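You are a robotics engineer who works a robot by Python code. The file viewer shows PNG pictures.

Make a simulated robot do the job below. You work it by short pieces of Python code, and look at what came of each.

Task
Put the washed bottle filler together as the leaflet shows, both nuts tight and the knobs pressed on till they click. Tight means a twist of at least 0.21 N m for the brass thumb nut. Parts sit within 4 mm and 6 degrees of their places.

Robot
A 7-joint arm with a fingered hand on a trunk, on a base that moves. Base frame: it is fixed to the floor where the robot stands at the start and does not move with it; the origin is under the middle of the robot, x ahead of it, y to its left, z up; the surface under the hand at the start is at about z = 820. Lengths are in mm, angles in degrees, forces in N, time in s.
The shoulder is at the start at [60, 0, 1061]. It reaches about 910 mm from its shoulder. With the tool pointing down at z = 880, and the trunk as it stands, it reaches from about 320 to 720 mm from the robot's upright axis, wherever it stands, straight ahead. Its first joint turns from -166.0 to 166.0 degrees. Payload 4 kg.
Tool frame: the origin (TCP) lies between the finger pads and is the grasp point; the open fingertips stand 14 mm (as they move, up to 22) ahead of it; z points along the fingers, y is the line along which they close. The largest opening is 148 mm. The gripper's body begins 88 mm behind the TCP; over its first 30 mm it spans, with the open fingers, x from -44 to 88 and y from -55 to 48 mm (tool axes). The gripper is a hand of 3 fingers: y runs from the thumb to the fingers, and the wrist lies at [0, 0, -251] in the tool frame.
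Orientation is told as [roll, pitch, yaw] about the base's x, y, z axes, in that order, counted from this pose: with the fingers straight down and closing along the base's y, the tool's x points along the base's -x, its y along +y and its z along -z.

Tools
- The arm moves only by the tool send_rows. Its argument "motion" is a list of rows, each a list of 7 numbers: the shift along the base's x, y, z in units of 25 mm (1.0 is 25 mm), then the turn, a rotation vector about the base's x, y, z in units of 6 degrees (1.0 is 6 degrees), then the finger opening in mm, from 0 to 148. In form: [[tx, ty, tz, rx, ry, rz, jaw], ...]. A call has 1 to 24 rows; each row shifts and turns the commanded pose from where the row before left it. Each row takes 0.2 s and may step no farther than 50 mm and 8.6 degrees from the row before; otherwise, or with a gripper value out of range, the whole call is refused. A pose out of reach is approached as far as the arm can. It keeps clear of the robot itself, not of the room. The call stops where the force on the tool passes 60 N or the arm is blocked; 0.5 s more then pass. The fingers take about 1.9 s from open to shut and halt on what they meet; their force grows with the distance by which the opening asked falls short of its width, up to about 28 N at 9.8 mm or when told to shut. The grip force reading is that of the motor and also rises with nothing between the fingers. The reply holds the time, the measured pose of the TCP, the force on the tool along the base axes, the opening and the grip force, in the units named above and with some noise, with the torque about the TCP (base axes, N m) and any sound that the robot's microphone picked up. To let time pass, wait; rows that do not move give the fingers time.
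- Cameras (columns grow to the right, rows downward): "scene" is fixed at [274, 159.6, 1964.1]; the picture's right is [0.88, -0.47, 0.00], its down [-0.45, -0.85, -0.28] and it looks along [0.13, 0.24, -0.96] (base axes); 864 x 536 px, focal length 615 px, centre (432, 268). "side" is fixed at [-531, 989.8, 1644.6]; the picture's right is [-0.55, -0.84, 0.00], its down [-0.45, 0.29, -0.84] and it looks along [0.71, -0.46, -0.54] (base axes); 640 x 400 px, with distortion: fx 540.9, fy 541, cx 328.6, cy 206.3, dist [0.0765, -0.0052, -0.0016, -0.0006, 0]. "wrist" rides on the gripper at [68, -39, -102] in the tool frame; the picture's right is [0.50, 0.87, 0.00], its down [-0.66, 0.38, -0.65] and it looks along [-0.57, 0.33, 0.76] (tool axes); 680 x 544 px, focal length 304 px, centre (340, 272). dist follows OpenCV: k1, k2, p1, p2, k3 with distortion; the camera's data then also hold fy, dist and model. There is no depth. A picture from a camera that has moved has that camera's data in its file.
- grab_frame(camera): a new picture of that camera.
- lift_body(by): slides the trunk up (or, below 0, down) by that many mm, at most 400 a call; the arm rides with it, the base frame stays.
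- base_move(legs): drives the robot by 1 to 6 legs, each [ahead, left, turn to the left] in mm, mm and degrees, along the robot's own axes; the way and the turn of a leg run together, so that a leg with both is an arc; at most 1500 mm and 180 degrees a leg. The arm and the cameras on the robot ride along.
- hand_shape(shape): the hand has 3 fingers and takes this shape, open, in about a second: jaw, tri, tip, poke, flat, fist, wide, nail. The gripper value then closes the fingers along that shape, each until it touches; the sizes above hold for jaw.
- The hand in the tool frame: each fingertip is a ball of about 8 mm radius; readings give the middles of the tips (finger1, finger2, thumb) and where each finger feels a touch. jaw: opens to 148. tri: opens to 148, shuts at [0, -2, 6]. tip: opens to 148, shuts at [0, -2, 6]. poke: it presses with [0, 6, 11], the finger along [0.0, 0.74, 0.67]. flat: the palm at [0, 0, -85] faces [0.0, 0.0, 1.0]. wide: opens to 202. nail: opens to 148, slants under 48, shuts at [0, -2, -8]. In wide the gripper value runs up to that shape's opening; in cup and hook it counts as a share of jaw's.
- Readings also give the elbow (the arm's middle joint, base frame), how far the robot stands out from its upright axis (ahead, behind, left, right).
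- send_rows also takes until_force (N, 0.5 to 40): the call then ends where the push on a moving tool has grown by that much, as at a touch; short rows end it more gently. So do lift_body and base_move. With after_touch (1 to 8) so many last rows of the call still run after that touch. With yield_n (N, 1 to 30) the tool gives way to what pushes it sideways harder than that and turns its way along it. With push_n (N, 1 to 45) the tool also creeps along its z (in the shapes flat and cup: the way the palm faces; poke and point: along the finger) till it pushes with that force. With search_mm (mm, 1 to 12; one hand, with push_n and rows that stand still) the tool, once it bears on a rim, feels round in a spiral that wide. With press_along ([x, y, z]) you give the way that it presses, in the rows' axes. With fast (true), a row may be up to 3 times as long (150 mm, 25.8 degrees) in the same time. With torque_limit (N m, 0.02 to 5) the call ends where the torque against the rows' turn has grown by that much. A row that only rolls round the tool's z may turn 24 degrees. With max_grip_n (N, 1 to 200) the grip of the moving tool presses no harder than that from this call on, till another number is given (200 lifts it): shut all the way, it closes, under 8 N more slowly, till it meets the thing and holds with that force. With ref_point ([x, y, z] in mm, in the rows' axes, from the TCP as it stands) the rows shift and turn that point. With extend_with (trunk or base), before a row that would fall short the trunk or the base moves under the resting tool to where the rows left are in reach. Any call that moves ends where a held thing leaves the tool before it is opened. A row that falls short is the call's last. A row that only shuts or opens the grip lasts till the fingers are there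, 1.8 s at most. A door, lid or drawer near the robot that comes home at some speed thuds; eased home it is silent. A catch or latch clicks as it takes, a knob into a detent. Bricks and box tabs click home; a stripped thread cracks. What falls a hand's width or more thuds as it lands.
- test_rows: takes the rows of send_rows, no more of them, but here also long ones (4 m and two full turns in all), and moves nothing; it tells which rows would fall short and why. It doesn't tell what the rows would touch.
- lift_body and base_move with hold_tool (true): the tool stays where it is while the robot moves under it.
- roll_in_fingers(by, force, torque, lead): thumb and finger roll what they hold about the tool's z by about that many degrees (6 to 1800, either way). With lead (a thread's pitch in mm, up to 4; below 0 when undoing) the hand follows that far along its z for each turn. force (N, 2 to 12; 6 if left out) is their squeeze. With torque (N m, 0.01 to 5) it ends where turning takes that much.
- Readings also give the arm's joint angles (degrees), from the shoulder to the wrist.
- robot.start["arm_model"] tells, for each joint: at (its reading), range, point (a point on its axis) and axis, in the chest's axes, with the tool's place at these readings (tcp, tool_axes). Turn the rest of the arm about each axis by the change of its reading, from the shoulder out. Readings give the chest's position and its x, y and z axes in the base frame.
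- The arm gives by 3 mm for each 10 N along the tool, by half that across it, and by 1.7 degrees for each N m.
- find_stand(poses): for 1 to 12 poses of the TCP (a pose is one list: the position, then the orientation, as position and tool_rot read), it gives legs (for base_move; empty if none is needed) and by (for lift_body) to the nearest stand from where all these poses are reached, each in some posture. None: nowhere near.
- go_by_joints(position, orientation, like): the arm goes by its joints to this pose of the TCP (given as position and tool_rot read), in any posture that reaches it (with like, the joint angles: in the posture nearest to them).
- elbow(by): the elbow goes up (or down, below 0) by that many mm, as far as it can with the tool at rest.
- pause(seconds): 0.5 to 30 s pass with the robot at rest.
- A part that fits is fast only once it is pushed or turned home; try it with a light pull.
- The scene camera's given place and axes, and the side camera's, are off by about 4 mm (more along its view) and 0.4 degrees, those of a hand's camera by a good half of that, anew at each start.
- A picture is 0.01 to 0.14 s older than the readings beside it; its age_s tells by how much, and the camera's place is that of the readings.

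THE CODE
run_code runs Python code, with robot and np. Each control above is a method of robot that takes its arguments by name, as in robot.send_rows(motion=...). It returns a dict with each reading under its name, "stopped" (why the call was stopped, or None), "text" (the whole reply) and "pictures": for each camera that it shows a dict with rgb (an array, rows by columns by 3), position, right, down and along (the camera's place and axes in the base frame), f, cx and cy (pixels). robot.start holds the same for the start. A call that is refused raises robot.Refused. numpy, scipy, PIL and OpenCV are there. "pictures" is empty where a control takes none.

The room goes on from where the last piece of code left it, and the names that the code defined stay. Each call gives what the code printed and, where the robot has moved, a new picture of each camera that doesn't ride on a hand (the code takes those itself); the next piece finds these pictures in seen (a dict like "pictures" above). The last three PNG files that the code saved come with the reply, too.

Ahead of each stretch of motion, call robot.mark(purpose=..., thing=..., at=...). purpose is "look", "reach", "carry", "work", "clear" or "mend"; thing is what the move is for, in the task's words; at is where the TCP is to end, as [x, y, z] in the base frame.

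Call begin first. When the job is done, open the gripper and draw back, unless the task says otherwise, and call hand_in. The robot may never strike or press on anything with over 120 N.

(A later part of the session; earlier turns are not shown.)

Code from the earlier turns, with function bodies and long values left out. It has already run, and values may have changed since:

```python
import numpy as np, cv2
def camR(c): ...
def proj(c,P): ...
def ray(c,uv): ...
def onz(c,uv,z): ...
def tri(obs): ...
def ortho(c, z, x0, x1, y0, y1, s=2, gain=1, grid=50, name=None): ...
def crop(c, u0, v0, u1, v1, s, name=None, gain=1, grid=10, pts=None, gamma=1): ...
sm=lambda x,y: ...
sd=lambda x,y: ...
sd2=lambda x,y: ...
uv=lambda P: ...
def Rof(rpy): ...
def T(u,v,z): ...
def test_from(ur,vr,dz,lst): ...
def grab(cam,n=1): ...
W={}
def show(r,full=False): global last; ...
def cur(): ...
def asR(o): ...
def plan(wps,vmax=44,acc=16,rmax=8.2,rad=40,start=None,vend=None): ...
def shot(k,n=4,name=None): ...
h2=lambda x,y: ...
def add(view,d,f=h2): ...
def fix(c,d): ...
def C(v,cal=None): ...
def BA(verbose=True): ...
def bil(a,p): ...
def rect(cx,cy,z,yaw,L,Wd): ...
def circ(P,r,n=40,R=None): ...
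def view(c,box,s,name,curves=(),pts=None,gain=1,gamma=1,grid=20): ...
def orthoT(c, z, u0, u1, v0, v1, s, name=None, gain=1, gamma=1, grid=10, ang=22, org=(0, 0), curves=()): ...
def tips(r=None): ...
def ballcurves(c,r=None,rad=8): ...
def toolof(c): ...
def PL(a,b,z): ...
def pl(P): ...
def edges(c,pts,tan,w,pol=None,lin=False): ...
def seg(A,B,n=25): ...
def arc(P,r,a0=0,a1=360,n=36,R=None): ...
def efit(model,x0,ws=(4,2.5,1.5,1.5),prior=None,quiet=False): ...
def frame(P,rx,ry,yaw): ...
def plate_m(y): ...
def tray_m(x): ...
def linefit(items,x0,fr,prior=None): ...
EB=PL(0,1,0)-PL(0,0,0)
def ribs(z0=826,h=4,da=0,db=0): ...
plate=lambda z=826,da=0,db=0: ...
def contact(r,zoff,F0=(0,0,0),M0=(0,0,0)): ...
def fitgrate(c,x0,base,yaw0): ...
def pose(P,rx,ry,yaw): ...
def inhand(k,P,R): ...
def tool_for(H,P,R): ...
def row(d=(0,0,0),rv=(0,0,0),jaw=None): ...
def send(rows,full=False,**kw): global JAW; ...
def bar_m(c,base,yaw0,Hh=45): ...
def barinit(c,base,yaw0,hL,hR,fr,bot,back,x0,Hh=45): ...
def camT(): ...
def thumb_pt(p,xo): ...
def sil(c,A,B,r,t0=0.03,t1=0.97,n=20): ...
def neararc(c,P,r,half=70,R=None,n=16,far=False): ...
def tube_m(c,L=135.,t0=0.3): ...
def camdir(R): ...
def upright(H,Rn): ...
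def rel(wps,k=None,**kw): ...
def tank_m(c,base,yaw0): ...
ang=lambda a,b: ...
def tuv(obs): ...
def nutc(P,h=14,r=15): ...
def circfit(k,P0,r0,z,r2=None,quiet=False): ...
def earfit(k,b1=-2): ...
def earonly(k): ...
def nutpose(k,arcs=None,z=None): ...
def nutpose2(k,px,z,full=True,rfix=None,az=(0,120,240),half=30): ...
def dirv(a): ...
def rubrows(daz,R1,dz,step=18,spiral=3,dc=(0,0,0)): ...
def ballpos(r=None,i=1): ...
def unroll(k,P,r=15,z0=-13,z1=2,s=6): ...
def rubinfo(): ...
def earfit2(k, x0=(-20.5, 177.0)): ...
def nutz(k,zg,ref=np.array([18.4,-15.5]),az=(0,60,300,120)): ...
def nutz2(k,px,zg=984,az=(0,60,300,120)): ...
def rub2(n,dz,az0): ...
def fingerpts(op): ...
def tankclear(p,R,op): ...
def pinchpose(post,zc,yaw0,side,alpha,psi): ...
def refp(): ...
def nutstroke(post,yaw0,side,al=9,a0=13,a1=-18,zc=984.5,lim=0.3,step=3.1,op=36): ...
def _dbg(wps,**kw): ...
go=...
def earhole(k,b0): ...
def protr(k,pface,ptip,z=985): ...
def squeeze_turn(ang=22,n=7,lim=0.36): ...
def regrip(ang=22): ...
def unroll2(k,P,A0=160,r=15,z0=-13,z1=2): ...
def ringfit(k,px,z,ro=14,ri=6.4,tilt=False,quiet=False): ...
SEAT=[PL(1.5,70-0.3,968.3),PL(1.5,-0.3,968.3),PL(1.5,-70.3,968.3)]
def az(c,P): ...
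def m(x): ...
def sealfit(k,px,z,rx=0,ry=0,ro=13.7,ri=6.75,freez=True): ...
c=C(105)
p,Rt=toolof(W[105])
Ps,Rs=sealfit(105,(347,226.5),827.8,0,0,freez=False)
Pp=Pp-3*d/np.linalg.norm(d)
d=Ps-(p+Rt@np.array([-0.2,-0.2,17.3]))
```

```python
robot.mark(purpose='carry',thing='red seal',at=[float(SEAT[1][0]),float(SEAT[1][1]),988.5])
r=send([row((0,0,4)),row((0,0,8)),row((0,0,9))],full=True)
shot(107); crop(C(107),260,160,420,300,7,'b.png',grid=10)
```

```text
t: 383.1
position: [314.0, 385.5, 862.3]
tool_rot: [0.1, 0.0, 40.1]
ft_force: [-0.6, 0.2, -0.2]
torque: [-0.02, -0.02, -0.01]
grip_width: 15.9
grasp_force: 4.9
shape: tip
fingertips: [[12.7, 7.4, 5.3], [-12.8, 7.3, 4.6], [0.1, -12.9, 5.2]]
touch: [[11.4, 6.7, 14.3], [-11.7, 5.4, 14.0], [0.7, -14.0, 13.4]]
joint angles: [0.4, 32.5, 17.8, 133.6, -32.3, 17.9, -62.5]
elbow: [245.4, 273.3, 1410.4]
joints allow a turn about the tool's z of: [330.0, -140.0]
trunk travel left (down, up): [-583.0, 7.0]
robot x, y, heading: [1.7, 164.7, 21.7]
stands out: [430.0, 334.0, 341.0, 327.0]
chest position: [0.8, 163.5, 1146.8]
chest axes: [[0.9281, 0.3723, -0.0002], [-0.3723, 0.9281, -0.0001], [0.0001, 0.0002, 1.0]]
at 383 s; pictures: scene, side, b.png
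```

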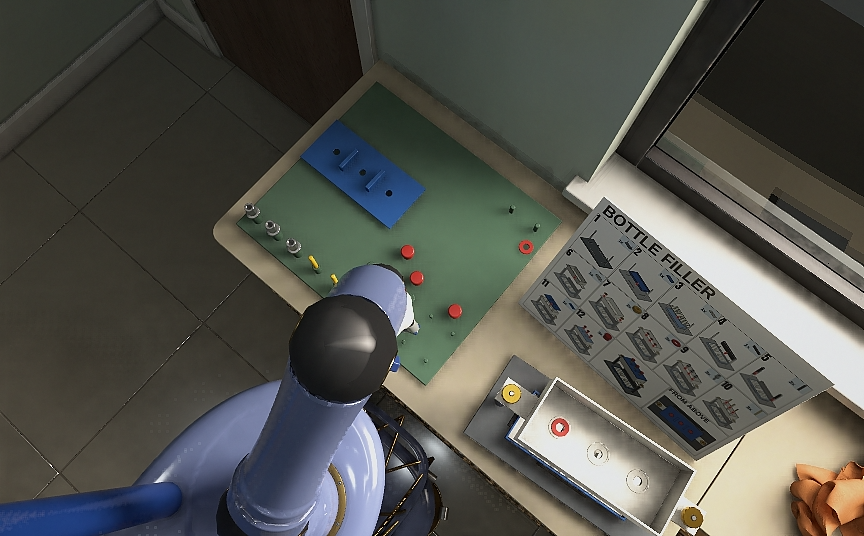

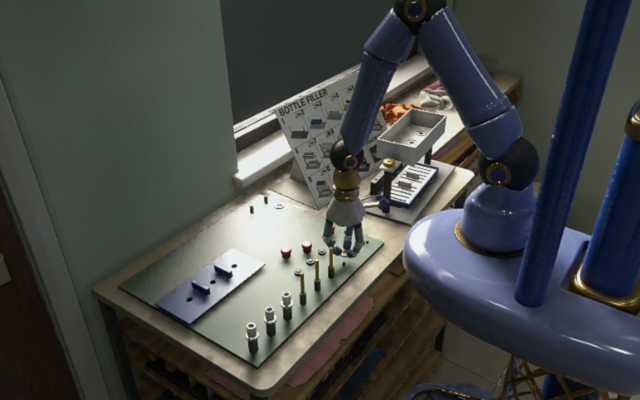

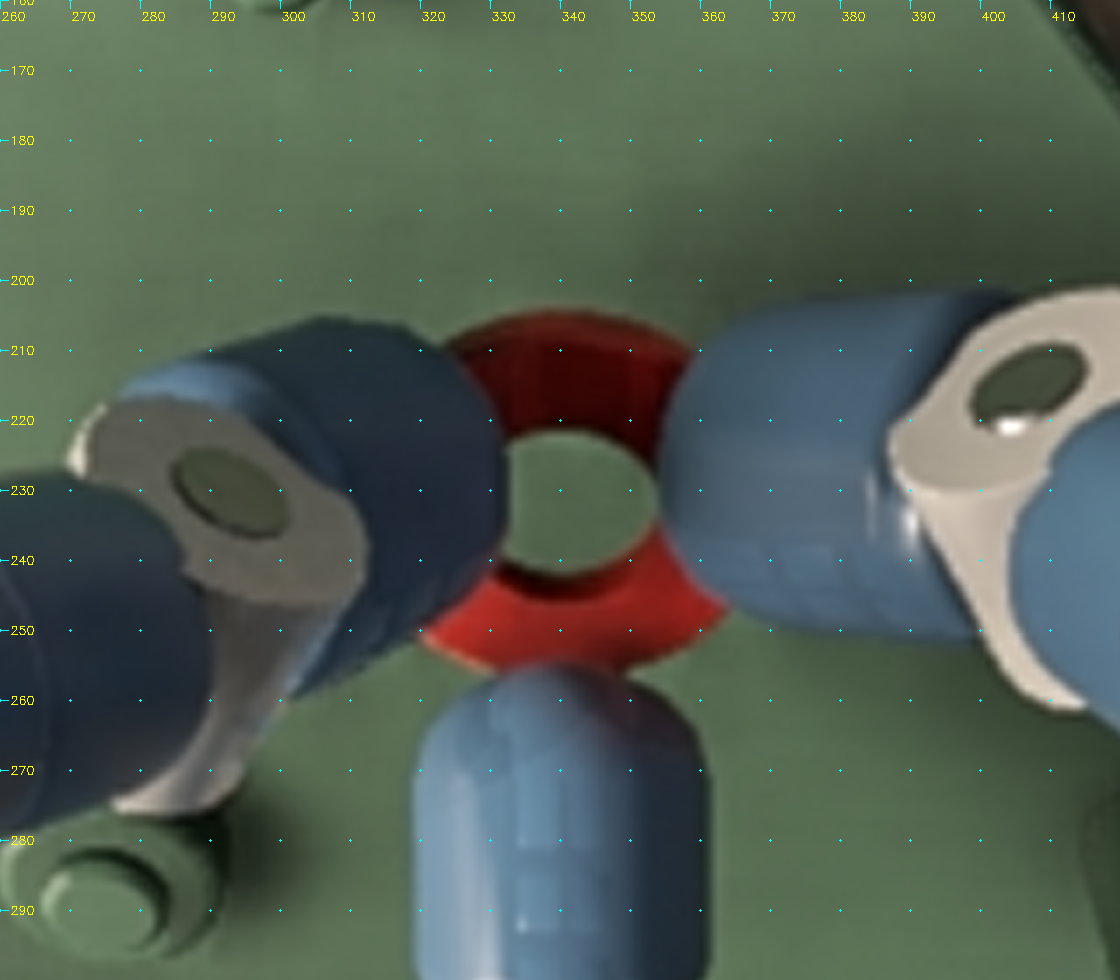

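```python
p0=cur()[0]
SL=np.array([468.1,90.6,968.3]); SEAT=[SL,SL-70*EB,SL-140*EB]
tg=SEAT[1]+np.array([-0.3,0.8,0]); 
b0=pl(p0)
mid=PL(b0[0]*0.5,250,1058)
r=go([(p0+[0,0,50],38),(mid,32),(np.array([tg[0],tg[1],1062]),27),(np.array([tg[0],tg[1],1004]),27)],vmax=38,acc=11,rad=35)
shot(108); crop(C(108),270,160,410,290,8,'b.png',grid=10)
```

```text
t 386.9 stop None pos [500.6, 28.2, 1006.5] uv [ 474.7 -161.4 1006.5] rot [-0.2, -0.3, 27.2] F [-0.3, 0.1, 0.4] M [0.01, 0.02, 0.0] w 15.3 g 5.2
    {'touch': [[11.0, 7.0, 14.7], [-12.8, 3.9, 14.6], [2.2, -14.7, 14.1]], "joints allow a turn about the tool's z of": [350.0, -80.0]}
at 387 s; pictures: scene, side, b.png
```

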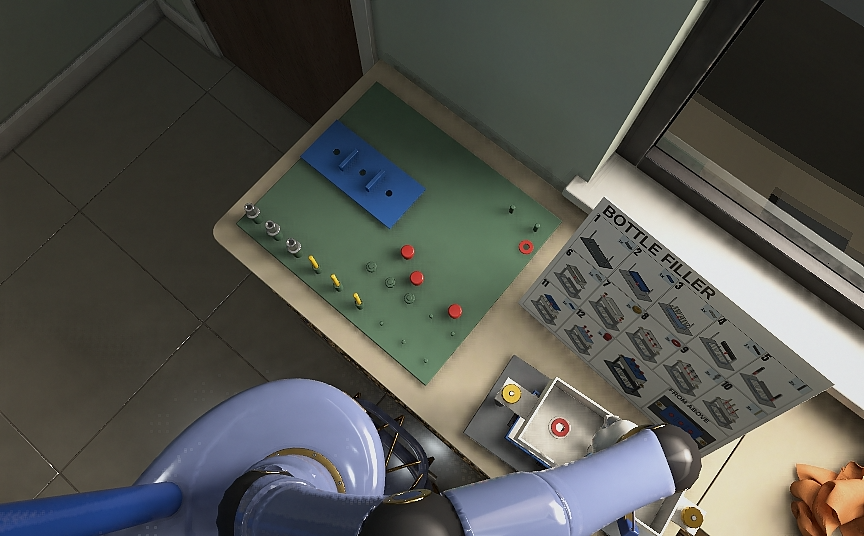

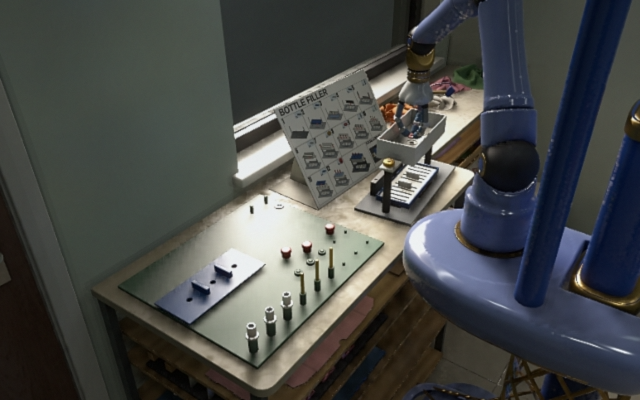

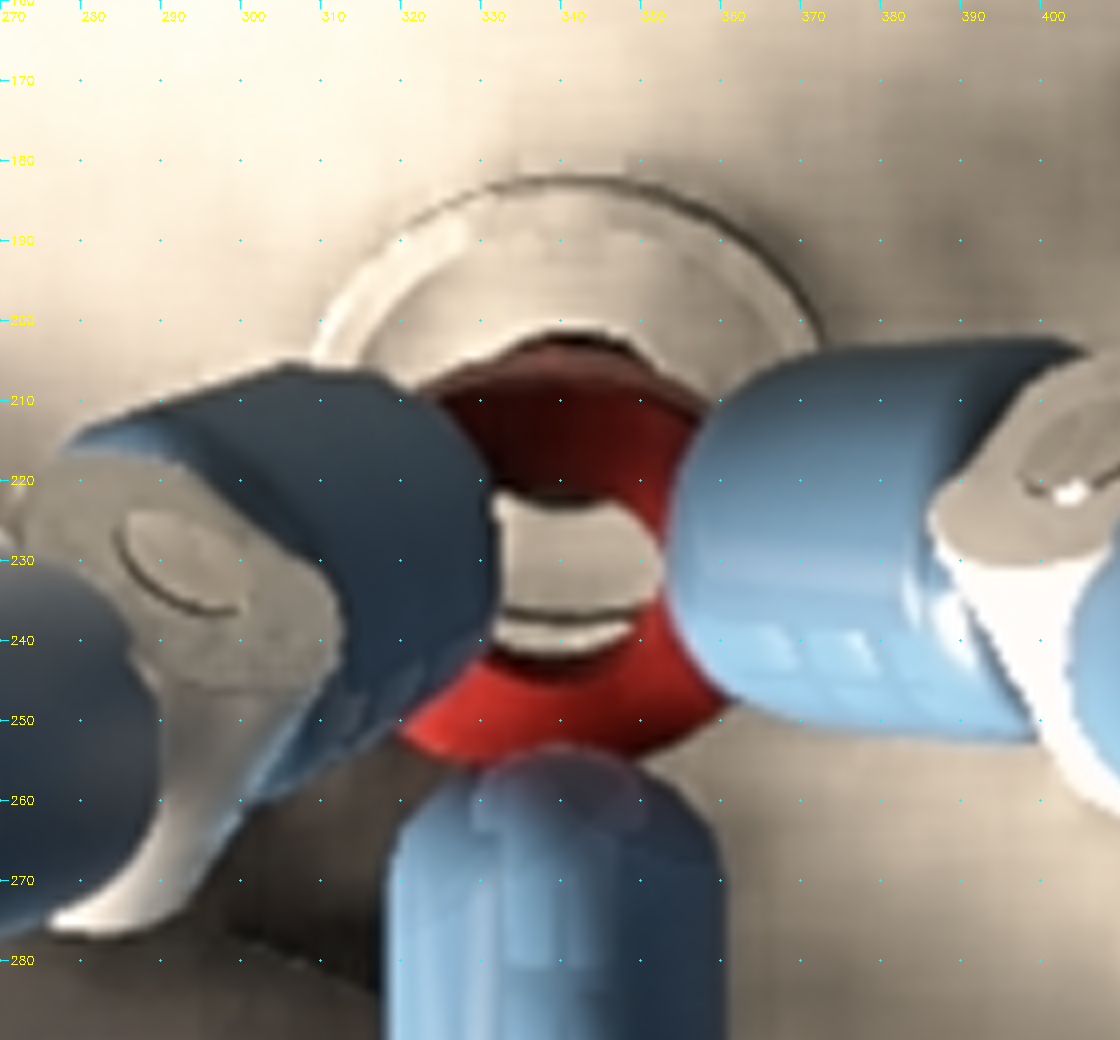

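```python
def seatoff(k,px_seal,px_seat,ztool=17.3,name='a.png'):
    c=C(k); p,Rt=toolof(W[k])
    P0=onz(c,px_seat,968.3); a0=az(c,P0)
    def m(x):
        P=np.array([x[0],x[1],968.3]); return [(c,arc(P+[0,0,2],17.05,a0-70,a0+70,30),),(c,arc(P,6.2,a0-30,a0+30,8)),(c,arc(P,6.2,a0+155,a0+205,8))]
    x=efit(m,P0[:2],ws=(2,1.5,1,1)); Ph=np.array([*x,968.3])
    z=p[2]-ztool; P1=onz(c,px_seal,z)
    def m2(x):
        P=np.array([x[0],x[1],z]); return [(c,arc(P,13.7,a0-30,a0+30,14)),(c,arc(P-[0,0,3],13.7,a0-30,a0+30,14)),(c,arc(P,13.7,a0+135,a0+158,8)),(c,arc(P,13.7,a0+202,a0+225,8)),(c,arc(P,6.7,a0-30,a0+40,8)),(c,arc(P,6.7,a0+130,a0+230,12))]
    y=efit(m2,P1[:2],ws=(1.5,1,1)); Pq=np.array([*y,z])
    view(c,(290,170,390,270),10,name,[circ(Ph+[0,0,2],17.05),circ(Ph,6.2),circ(Pq,13.7),circ(Pq,6.7)])
    print('tcp',p,cur()[0],'seat',Ph,'seal',Pq,'shift',(Ph-Pq)[:2]); return Ph,Pq
Ph,Pq=seatoff(108,(339.7,233),(341,212.5))
c=C(102);print(toolof(W[102])[0][2]-971.7)
```

```text
fit [499.83  28.12] inl 32/46 med 0.25
fit [499.69  26.86] inl 37/64 med 0.33
tcp [ 498.81694669   27.95089832 1006.73847619] [ 500.6   28.2 1006.5] seat [499.83432621  28.11603582 968.3       ] seal [499.68593169  26.86046748 989.43847619] shift [0.14839452 1.25556834]
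17.943068084081574
at 387 s; pictures: a.png
```

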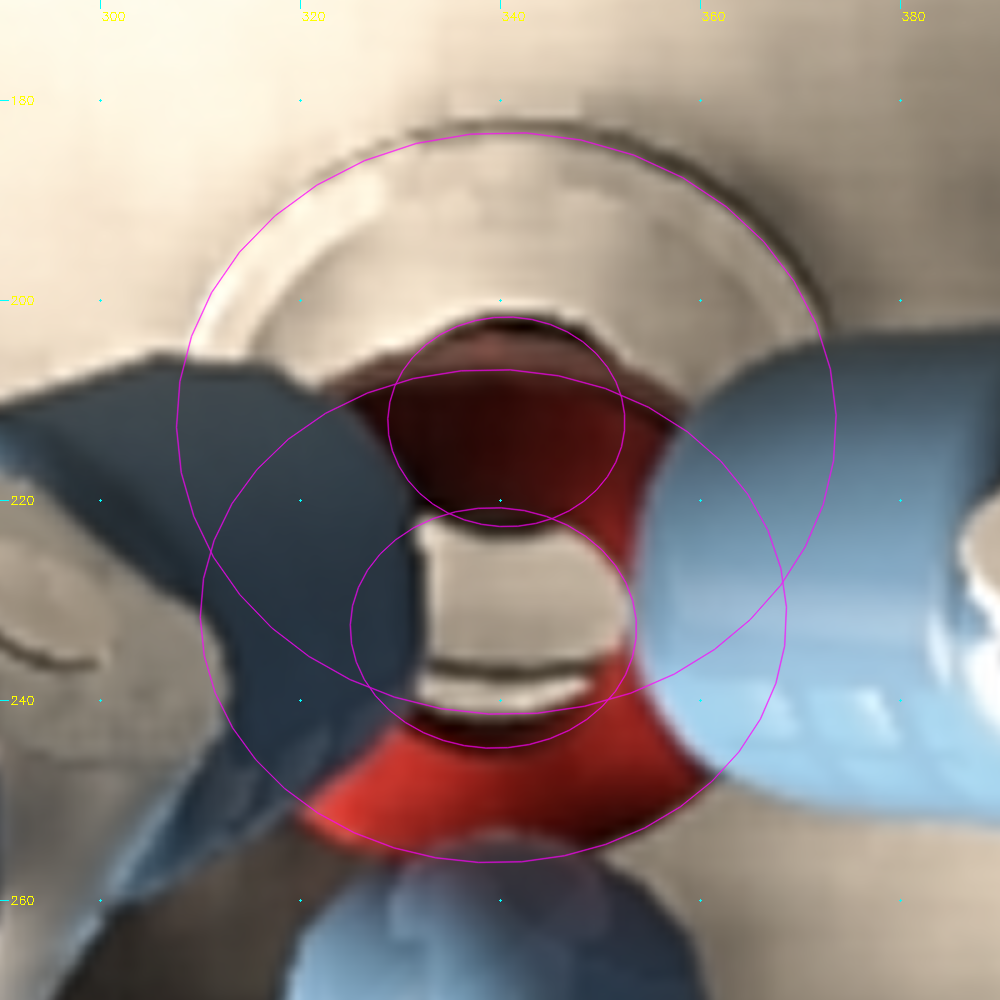

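```python
r=send([row((0,0.6,-6)),row((0,0.4,-5)),row((0,0,-3)),row((0,0,-2)),row((0,0,-1.5)),row((0,0,-1.5)),row((0,0,-1.5))],full=True,until_force=2)
shot(109)
crop(C(109),290,180,390,270,11,'b.png',grid=10,gamma=0.6)
```

```text
t: 388.7
position: [501.9, 29.5, 988.9]
tool_rot: [-0.3, -0.3, 27.2]
ft_force: [0.4, 0.9, 1.2]
torque: [0.01, -0.01, -0.01]
grip_width: 15.3
grasp_force: 5.1
shape: tip
fingertips: [[12.7, 7.4, 5.3], [-12.8, 7.3, 4.6], [0.1, -12.9, 5.2]]
touch: [[11.0, 6.9, 14.3], [-13.2, 4.2, 13.8], [1.2, -14.4, 13.9]]
joint angles: [52.8, 30.6, 14.9, 100.3, -9.7, 50.0, -129.1]
elbow: [234.7, 90.7, 1419.6]
joints allow a turn about the tool's z of: [350.0, -80.0]
trunk travel left (down, up): [-583.0, 7.0]
robot x, y, heading: [1.7, 164.7, 21.7]
stands out: [469.0, 334.0, 341.0, 378.0]
chest position: [0.7, 163.3, 1146.8]
chest axes: [[0.9281, 0.3723, 0.0], [-0.3723, 0.9281, 0.0], [0.0, 0.0, 1.0]]
stopped in row 6: the force on the tool changed by as much as was asked; the commanded pose now lies on the row's line, as far along as the tool got
at 389 s; pictures: scene, side, b.png
```

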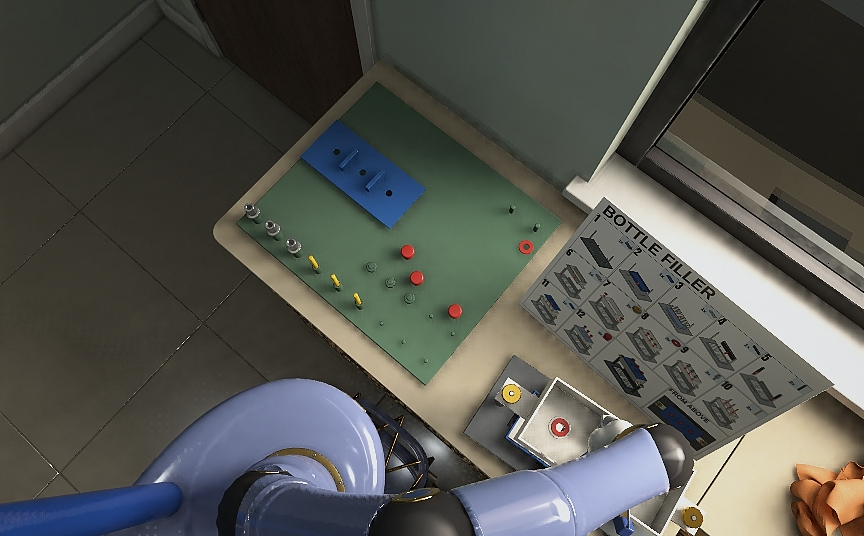

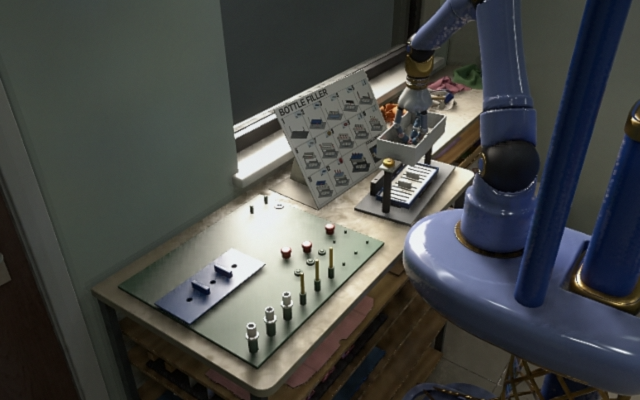

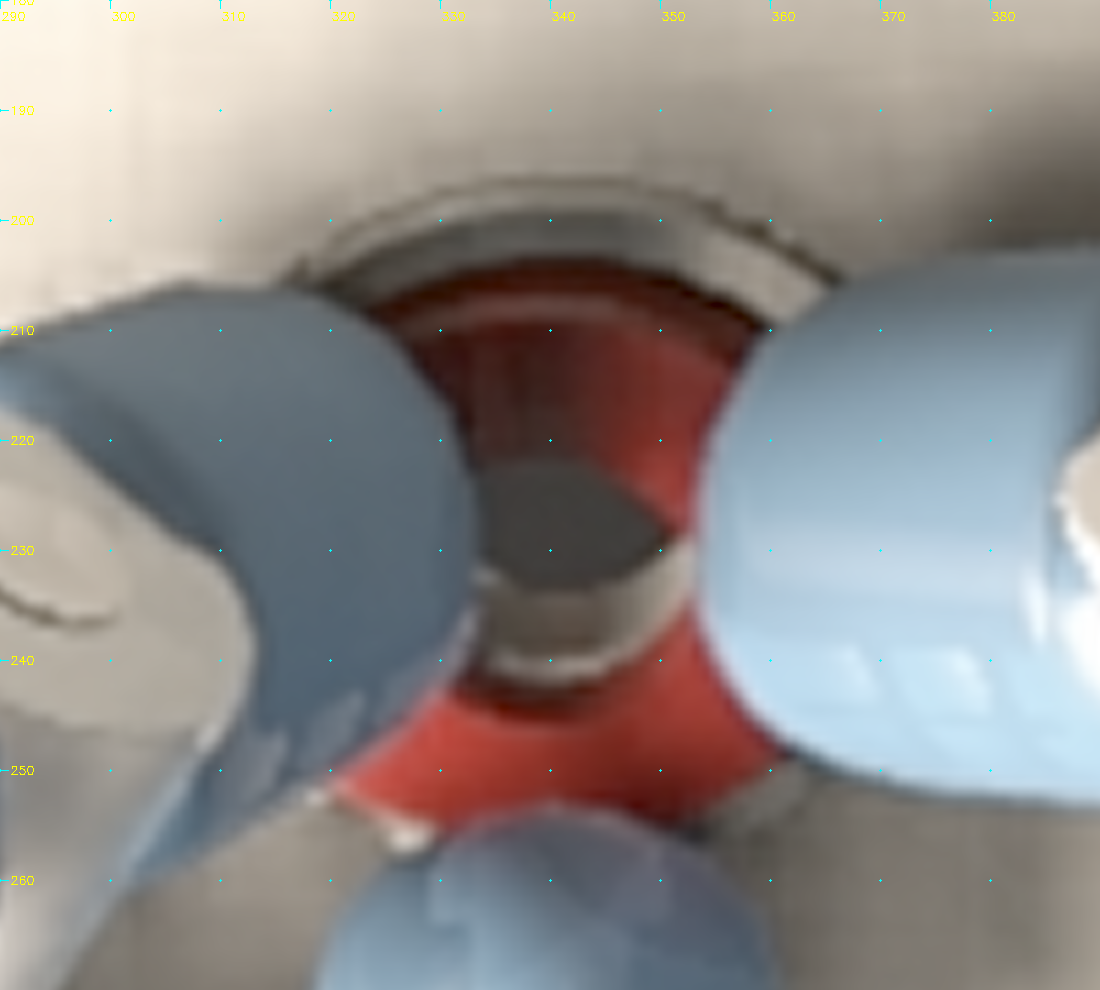

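```python
p0=cur()[0]
robot.mark(purpose='clear',thing='red seal',at=[float(p0[0]),float(p0[1]),1030])
r=send([row(jaw=31)])
shot(110)
def sealcheck(k,px,name='b.png'):
    c=C(k); P0=onz(c,(px[0],px[1]-3),970.3); a0=az(c,P0)
    def m(x):
        P=np.array([x[0],x[1],970.3]); return [(c,arc(P,x[2],a0+90,a0+270,30)),(c,arc(P,x[2],a0-50,a0+50,20)),(c,arc(P,x[3],a0-50,a0+50,20))]
    xr=efit(m,[P0[0],P0[1],17,14.7],ws=(2,1.5,1,1),prior=[9,9,.1,.1]); Pr=np.array([xr[0],xr[1],970.3])
    Ps,Rs=sealfit(k,px,971.7,freez=False)
    print('ring',Pr,'seal offset',(Ps-Pr)[:2],'tilt',np.degrees(np.arccos(Rs[2,2])))
    view(c,(290,185,390,270),11,name,[circ(Pr,xr[2]),circ(Ps,13.7,R=Rs),circ(Ps,6.75,R=Rs)],gamma=0.6); return Pr,Ps
Pr,Ps=sealcheck(110,(340,233))
```

```text
t 389.6 stop None pos [502.0, 29.5, 988.6] uv [ 476.5 -160.7  988.6] rot [-0.3, -0.3, 27.2] F [0.5, 0.9, -0.4] M [0.0, 0.01, 0.01] w 29.3 g 0.0
    {'mean force': [-0.26, -0.17, 0.14], "joints allow a turn about the tool's z of": [350.0, -80.0]}
fit [499.09  27.15  16.93  14.54] inl 64/70 med 0.13
fit [500.13  27.24 971.7   -1.1    1.32] inl 89/90 med 0.12
ring [499.09347296  27.15069321 970.3       ] seal offset [1.04098138 0.08538515] tilt 1.7176779881835944
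at 390 s; pictures: scene, side, b.png
```

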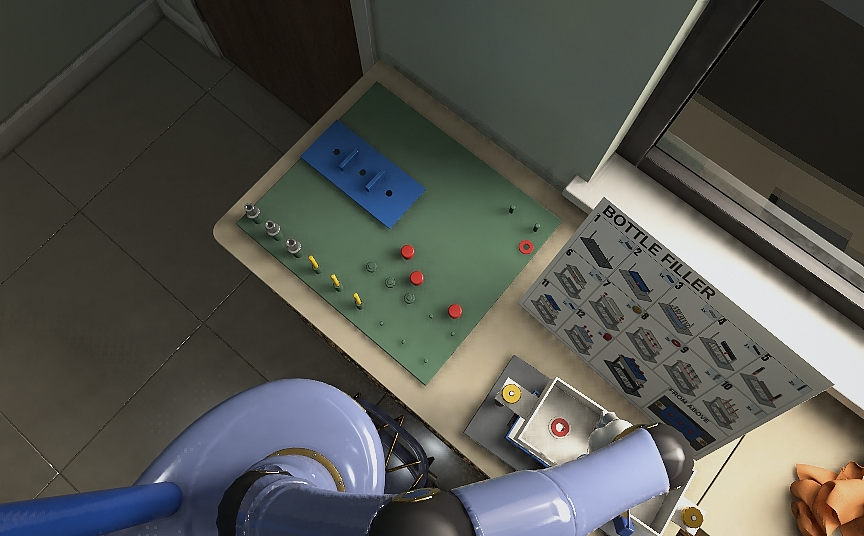

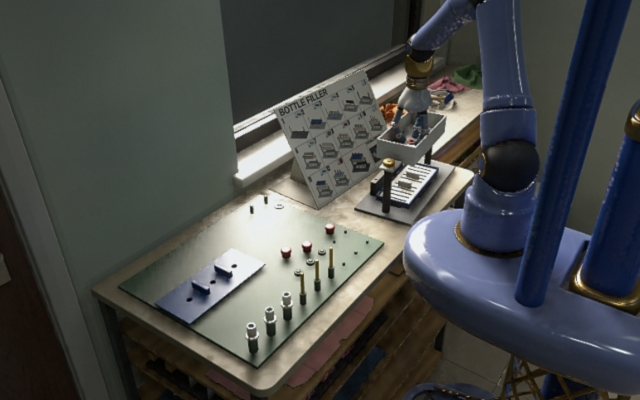

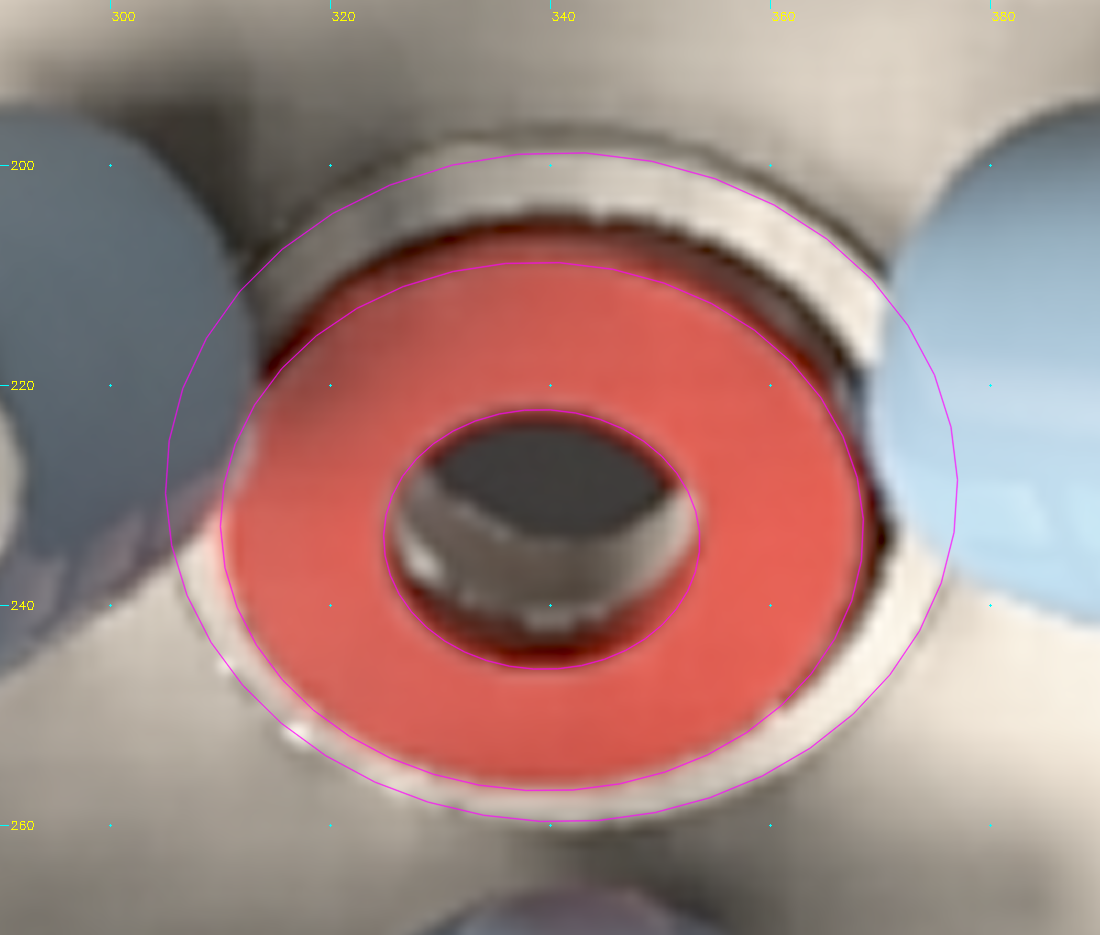

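```python
p0=cur()[0]; S3=T(720.3,140.7,827.8)
robot.mark(purpose='reach',thing='red seal',at=[float(S3[0]),float(S3[1]),843.5])
r=go([(np.array([p0[0],p0[1],1030]),27,31),(np.array([p0[0],p0[1],1070]),25,31),(T(585,110,1055),-15,36),(T(712,156,935),-48,38),(T(719.5,144,868),-50,38)],rad=35)
shot(111,name='a.png')
crop(C(111),270,150,410,280,8,'b.png',grid=10)
```

```text
t 393.3 stop None pos [609.6, 403.3, 869.5] uv [716.3 145.6 869.5] rot [0.0, 0.0, -50.0] F [-0.2, -0.1, 0.2] M [0.02, 0.01, -0.02] w 35.6 g 0.1
    {"joints allow a turn about the tool's z of": [220.0, -180.0]}
at 393 s; pictures: scene, side, a.png, b.png
```

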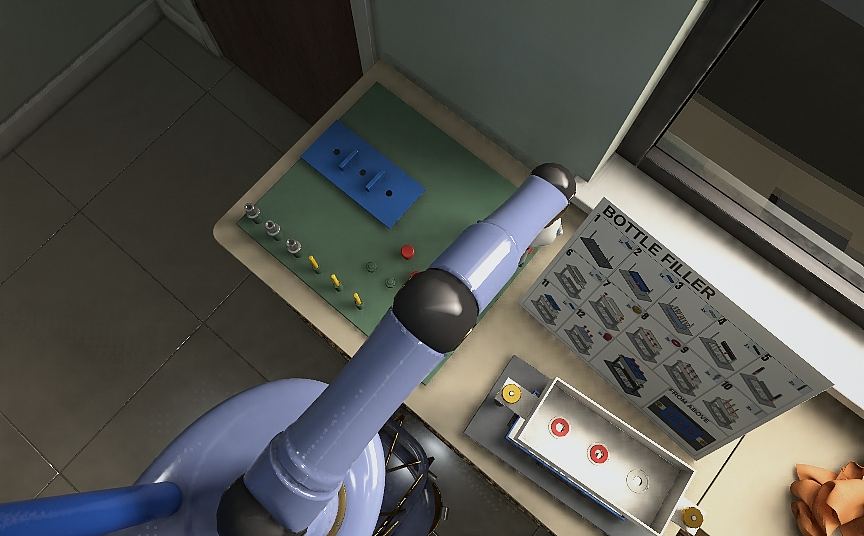

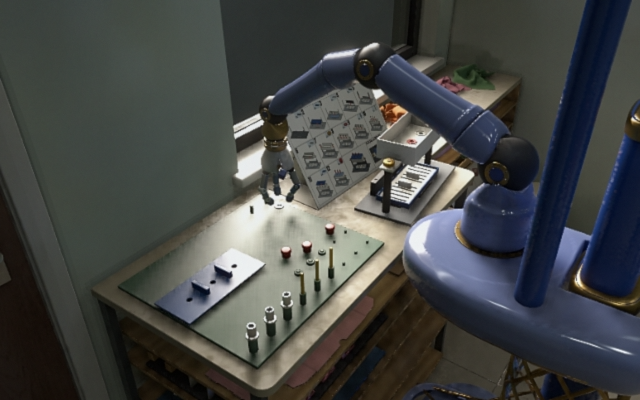

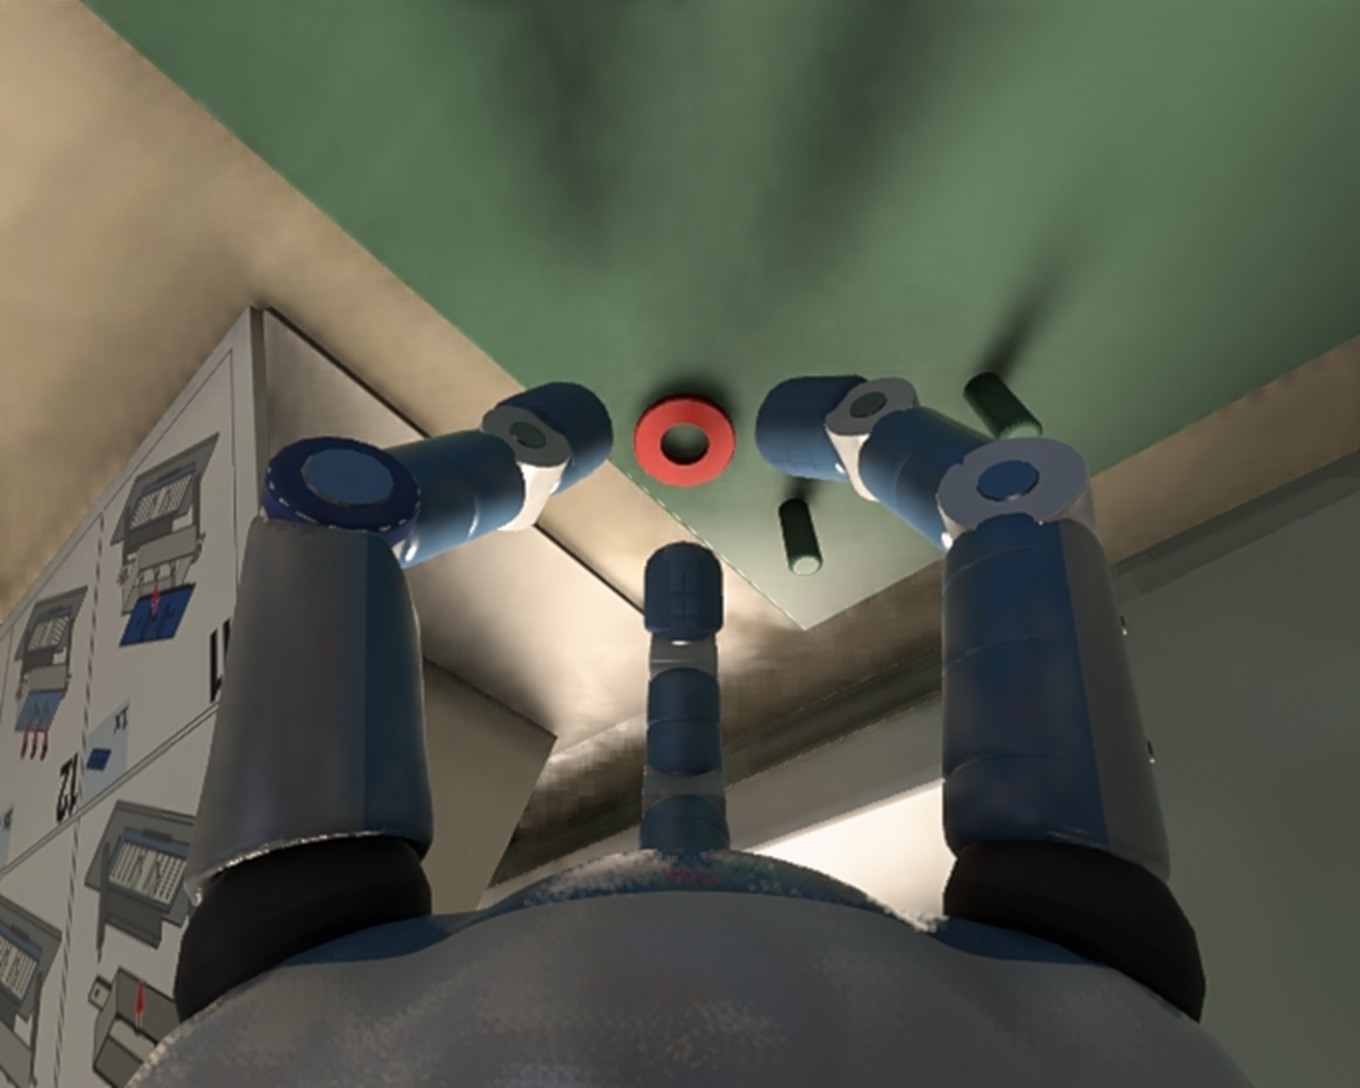

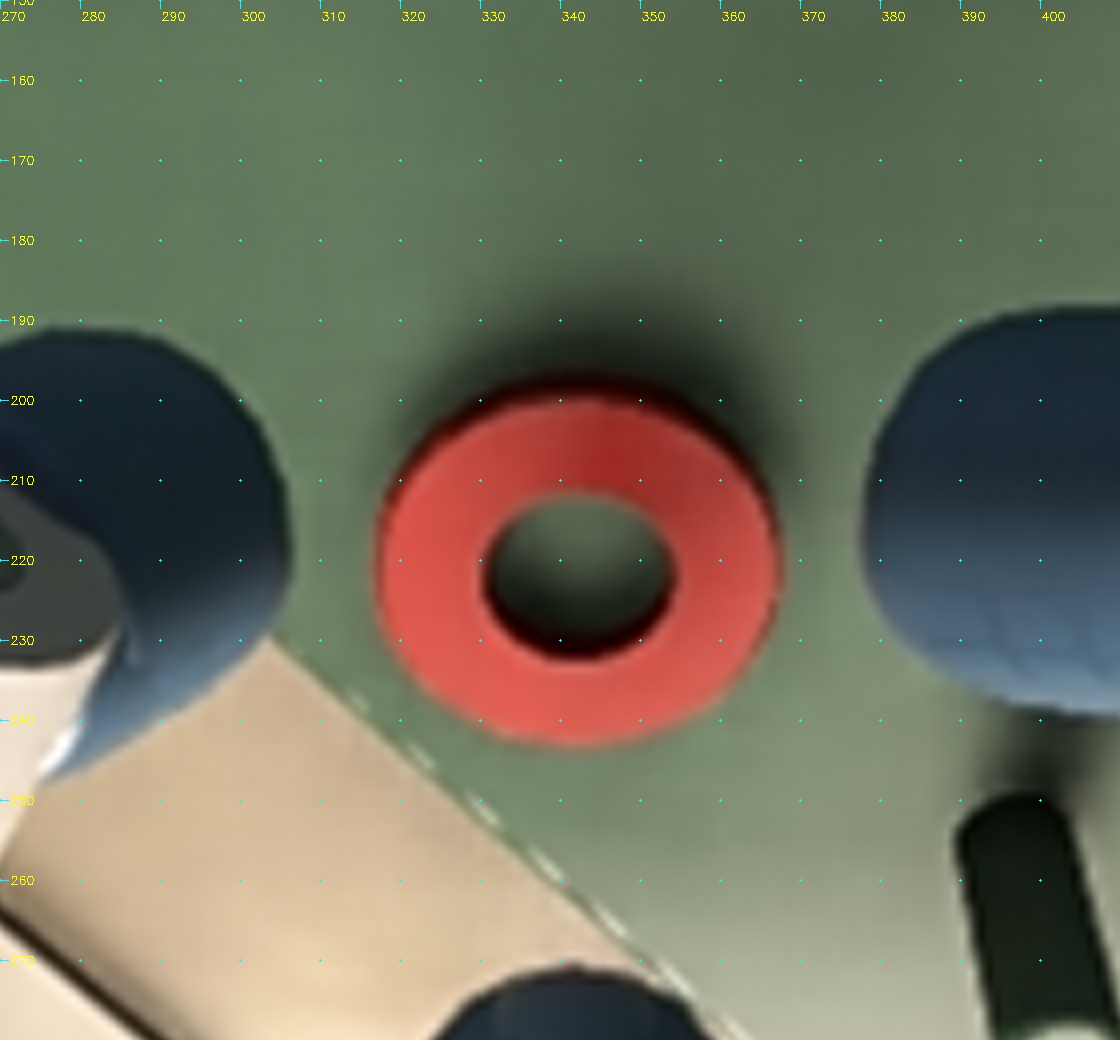

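```python
c=C(111); p,Rt=toolof(W[111]); print(p,cur()[0])
Ps,Rs=sealfit(111,(342.3,222),827.8,0,0,freez=False); print(uv(Ps),'tool',Rt.T@(Ps-p),np.degrees(np.arccos(Rs[2,2])))
print('edge',[uv(onz(c,q,824.5)).round(1) for q in [(304,230),(330,252),(360,279)]])
for a in (30,150,270): print(uv(Ps+27*dirv(-50+a)).round(1))
print('leaflet corner',uv(onz(c,(130,154),822)))
```

```text
[607.74354941 401.94758291 869.86649031] [609.6 403.3 869.5]
fit [ 6.1626e+02  3.9902e+02  8.2780e+02 -1.6200e+00  5.6000e-01] inl 83/90 med 0.18
[720.9 139.1 827.8] tool [-7.74335104  4.63761106 42.06292759] 1.7131301815808482
edge [array([711.3, 118.4, 824.5]), array([732.8, 118.6, 824.5]), array([761.9, 118. , 824.5])]
[740.9 121.  827.8]
[726.5 165.5 827.8]
[695.2 130.8 827.8]
leaflet corner [625.   85.8 822. ]
at 393 s; pictures: none, as the robot has not moved
```

```python
R1=Rof([0,0,-42]); d=Ps-R1@np.array([-0.2,-0.2,0])-p; d[2]=0; print(d)
r=send([row(d*0.4+[0,0,-4],(0,0,3),33),row(d*0.4+[0,0,-6],(0,0,3)),row(d*0.2+[0,0,-6],(0,0,2)),row((0,0,-4)),row((0,0,-2.5)),row((0,0,-1.5)),row((0,0,-1.2)),row((0,0,-1.2)),row((0,0,-1.2)),row((0,0,-1.2))],until_force=1.5)
shot(112); Pq,Rq=sealfit(112,(340,233),827.8,0,0,freez=False); p,Rt=toolof(W[112]); off=Rt.T@(Pq-p); print('tool',off)
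if np.hypot(*off[:2])<2.5 and r['stopped']:
    r=send([row(),row(jaw=0)],push_n=3,max_grip_n=5,full=True)
shot(113); crop(C(112),260,160,420,300,7,'a.png',grid=10); crop(C(113),260,160,420,300,7,'b.png',grid=10)
```

```text
[ 8.50596826 -2.64034415  0.        ]
t 395.8 stop stopped in row 10: the force on the tool changed by as much as was asked; the commanded pose now lies on the row's line, as far along as the tool got pos [620.1, 400.3, 842.9] uv [724.9 138.9 842.9] rot [-0.2, 0.1, -42.4] F [0.3, -0.8, 0.7] M [0.0, 0.01, -0.02] w 31.9 g 0.1
    {'touch': [[18.7, 13.2, 15.7], [-20.5, 13.2, 14.8], None], "joints allow a turn about the tool's z of": [220.0, -170.0], 'stopped in row 10': "the force on the tool changed by as much as was asked; the commanded pose now lies on the row's line, as far along as the tool got"}
fit [6.1628e+02 4.0099e+02 8.2780e+02 2.8000e-01 3.7000e-01] inl 83/90 med 0.13
tool [ 1.79343365 -0.87453981 16.48942352]
t: 397.2
position: [618.9, 400.9, 844.4]
tool_rot: [-0.1, 0.1, -42.4]
ft_force: [0.6, -0.4, 5.2]
mean force: [0.03, -0.03, 2.17]
torque: [-0.03, -0.03, -0.01]
grip_width: 17.9
grasp_force: 4.9
shape: tip
fingertips: [[13.4, 8.6, 5.2], [-11.9, 6.0, 5.3], [0.7, -14.1, 4.8]]
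touch: [[13.2, 6.3, 12.6], [-9.7, 5.6, 13.0], [-0.2, -14.5, 13.1]]
joint angles: [4.5, 65.3, 6.9, 60.9, -7.7, 54.2, -22.9]
elbow: [360.2, 284.9, 1256.5]
joints allow a turn about the tool's z of: [220.0, -170.0]
trunk travel left (down, up): [-583.0, 7.0]
robot x, y, heading: [1.7, 164.7, 21.7]
stands out: [716.0, 334.0, 341.0, 327.0]
chest position: [0.5, 163.4, 1146.9]
chest axes: [[0.9281, 0.3723, 0.0002], [-0.3723, 0.9281, -0.0001], [-0.0003, 0.0, 1.0]]
at 397 s; pictures: scene, side, a.png, b.png
```

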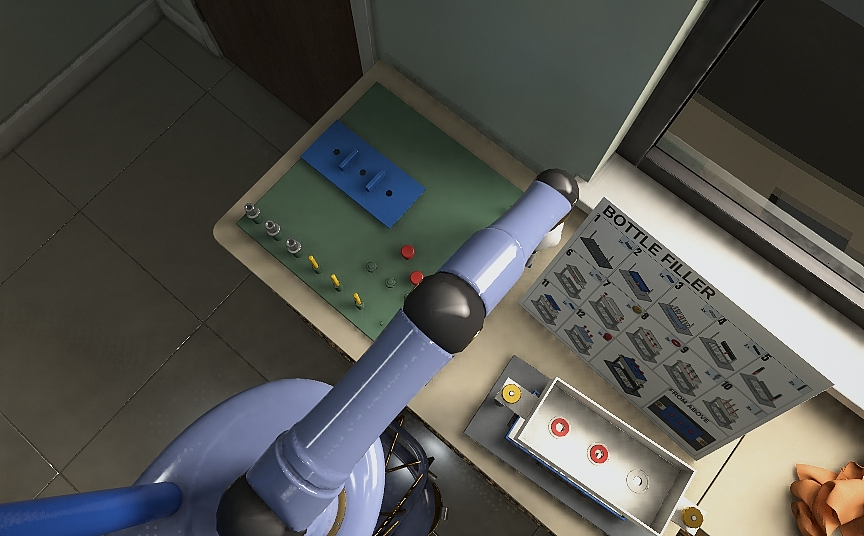

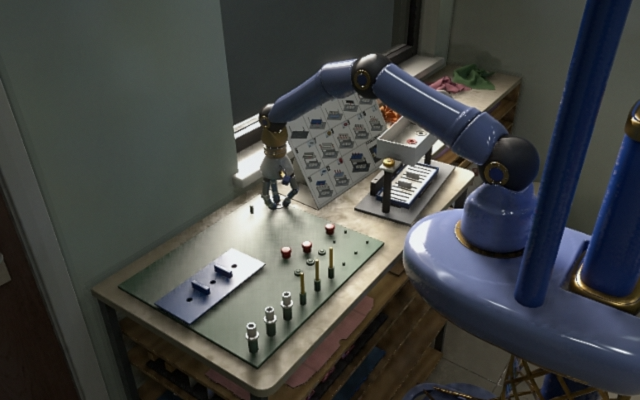

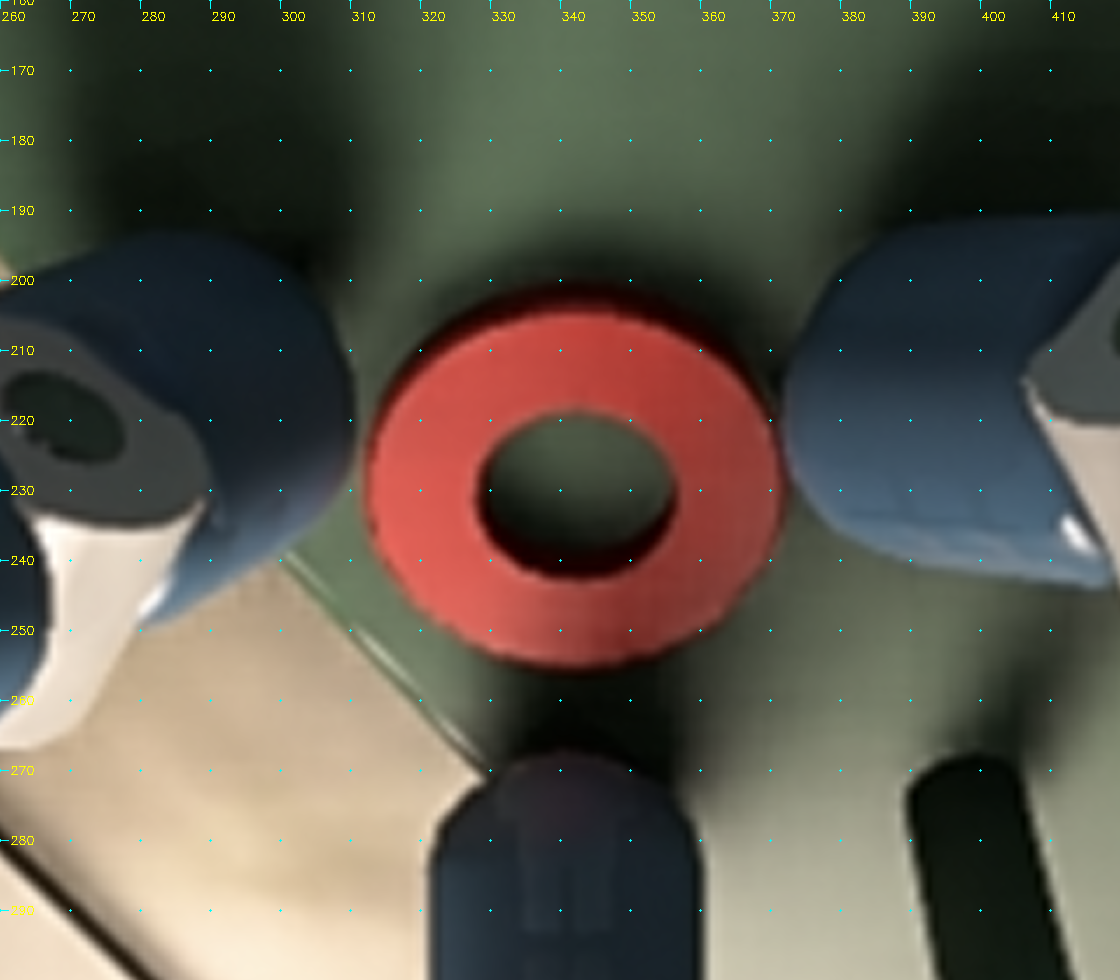

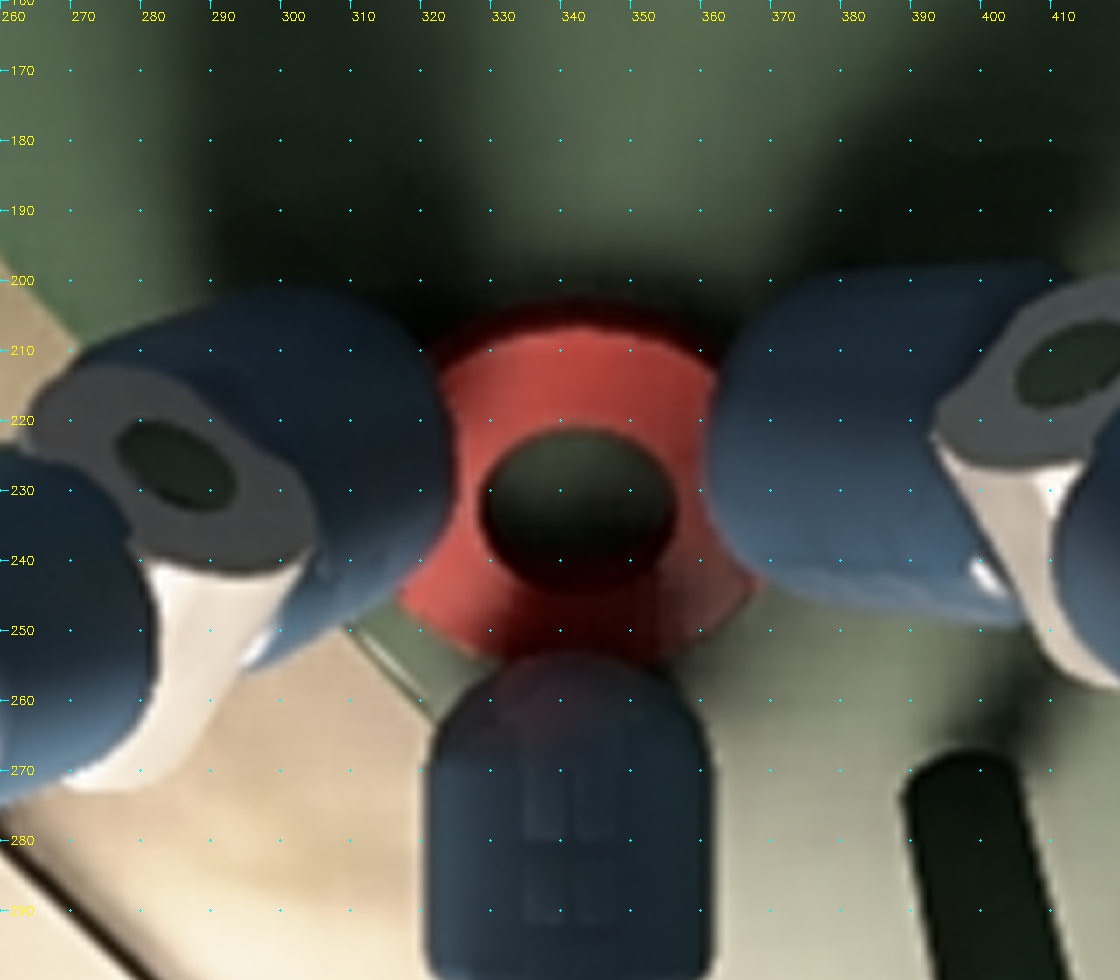

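```python
robot.mark(purpose='carry',thing='red seal',at=[float(SEAT[2][0]),float(SEAT[2][1]),988.5])
r=send([row((0,0,4)),row((0,0,8)),row((0,0,9))],full=True)
shot(114); crop(C(114),260,160,420,300,7,'b.png',grid=10)
```

```text
t: 398.3
position: [618.4, 400.0, 862.9]
tool_rot: [-0.2, 0.1, -42.4]
ft_force: [0.4, 0.4, 0.2]
torque: [-0.02, -0.01, -0.01]
grip_width: 17.6
grasp_force: 4.8
shape: tip
fingertips: [[13.9, 6.4, 5.1], [-11.9, 6.0, 5.3], [0.7, -14.1, 4.8]]
touch: [[12.7, 5.1, 14.2], [-9.6, 5.2, 12.7], [0.8, -14.4, 13.5]]
joint angles: [4.6, 62.9, 7.0, 62.2, -7.5, 55.4, -22.9]
elbow: [359.5, 283.2, 1268.3]
joints allow a turn about the tool's z of: [220.0, -170.0]
trunk travel left (down, up): [-583.0, 7.0]
robot x, y, heading: [1.7, 164.7, 21.7]
stands out: [714.0, 334.0, 341.0, 327.0]
chest position: [0.9, 163.5, 1146.8]
chest axes: [[0.9281, 0.3723, -0.0002], [-0.3723, 0.9281, 0.0], [0.0002, 0.0001, 1.0]]
at 398 s; pictures: scene, side, b.png
```

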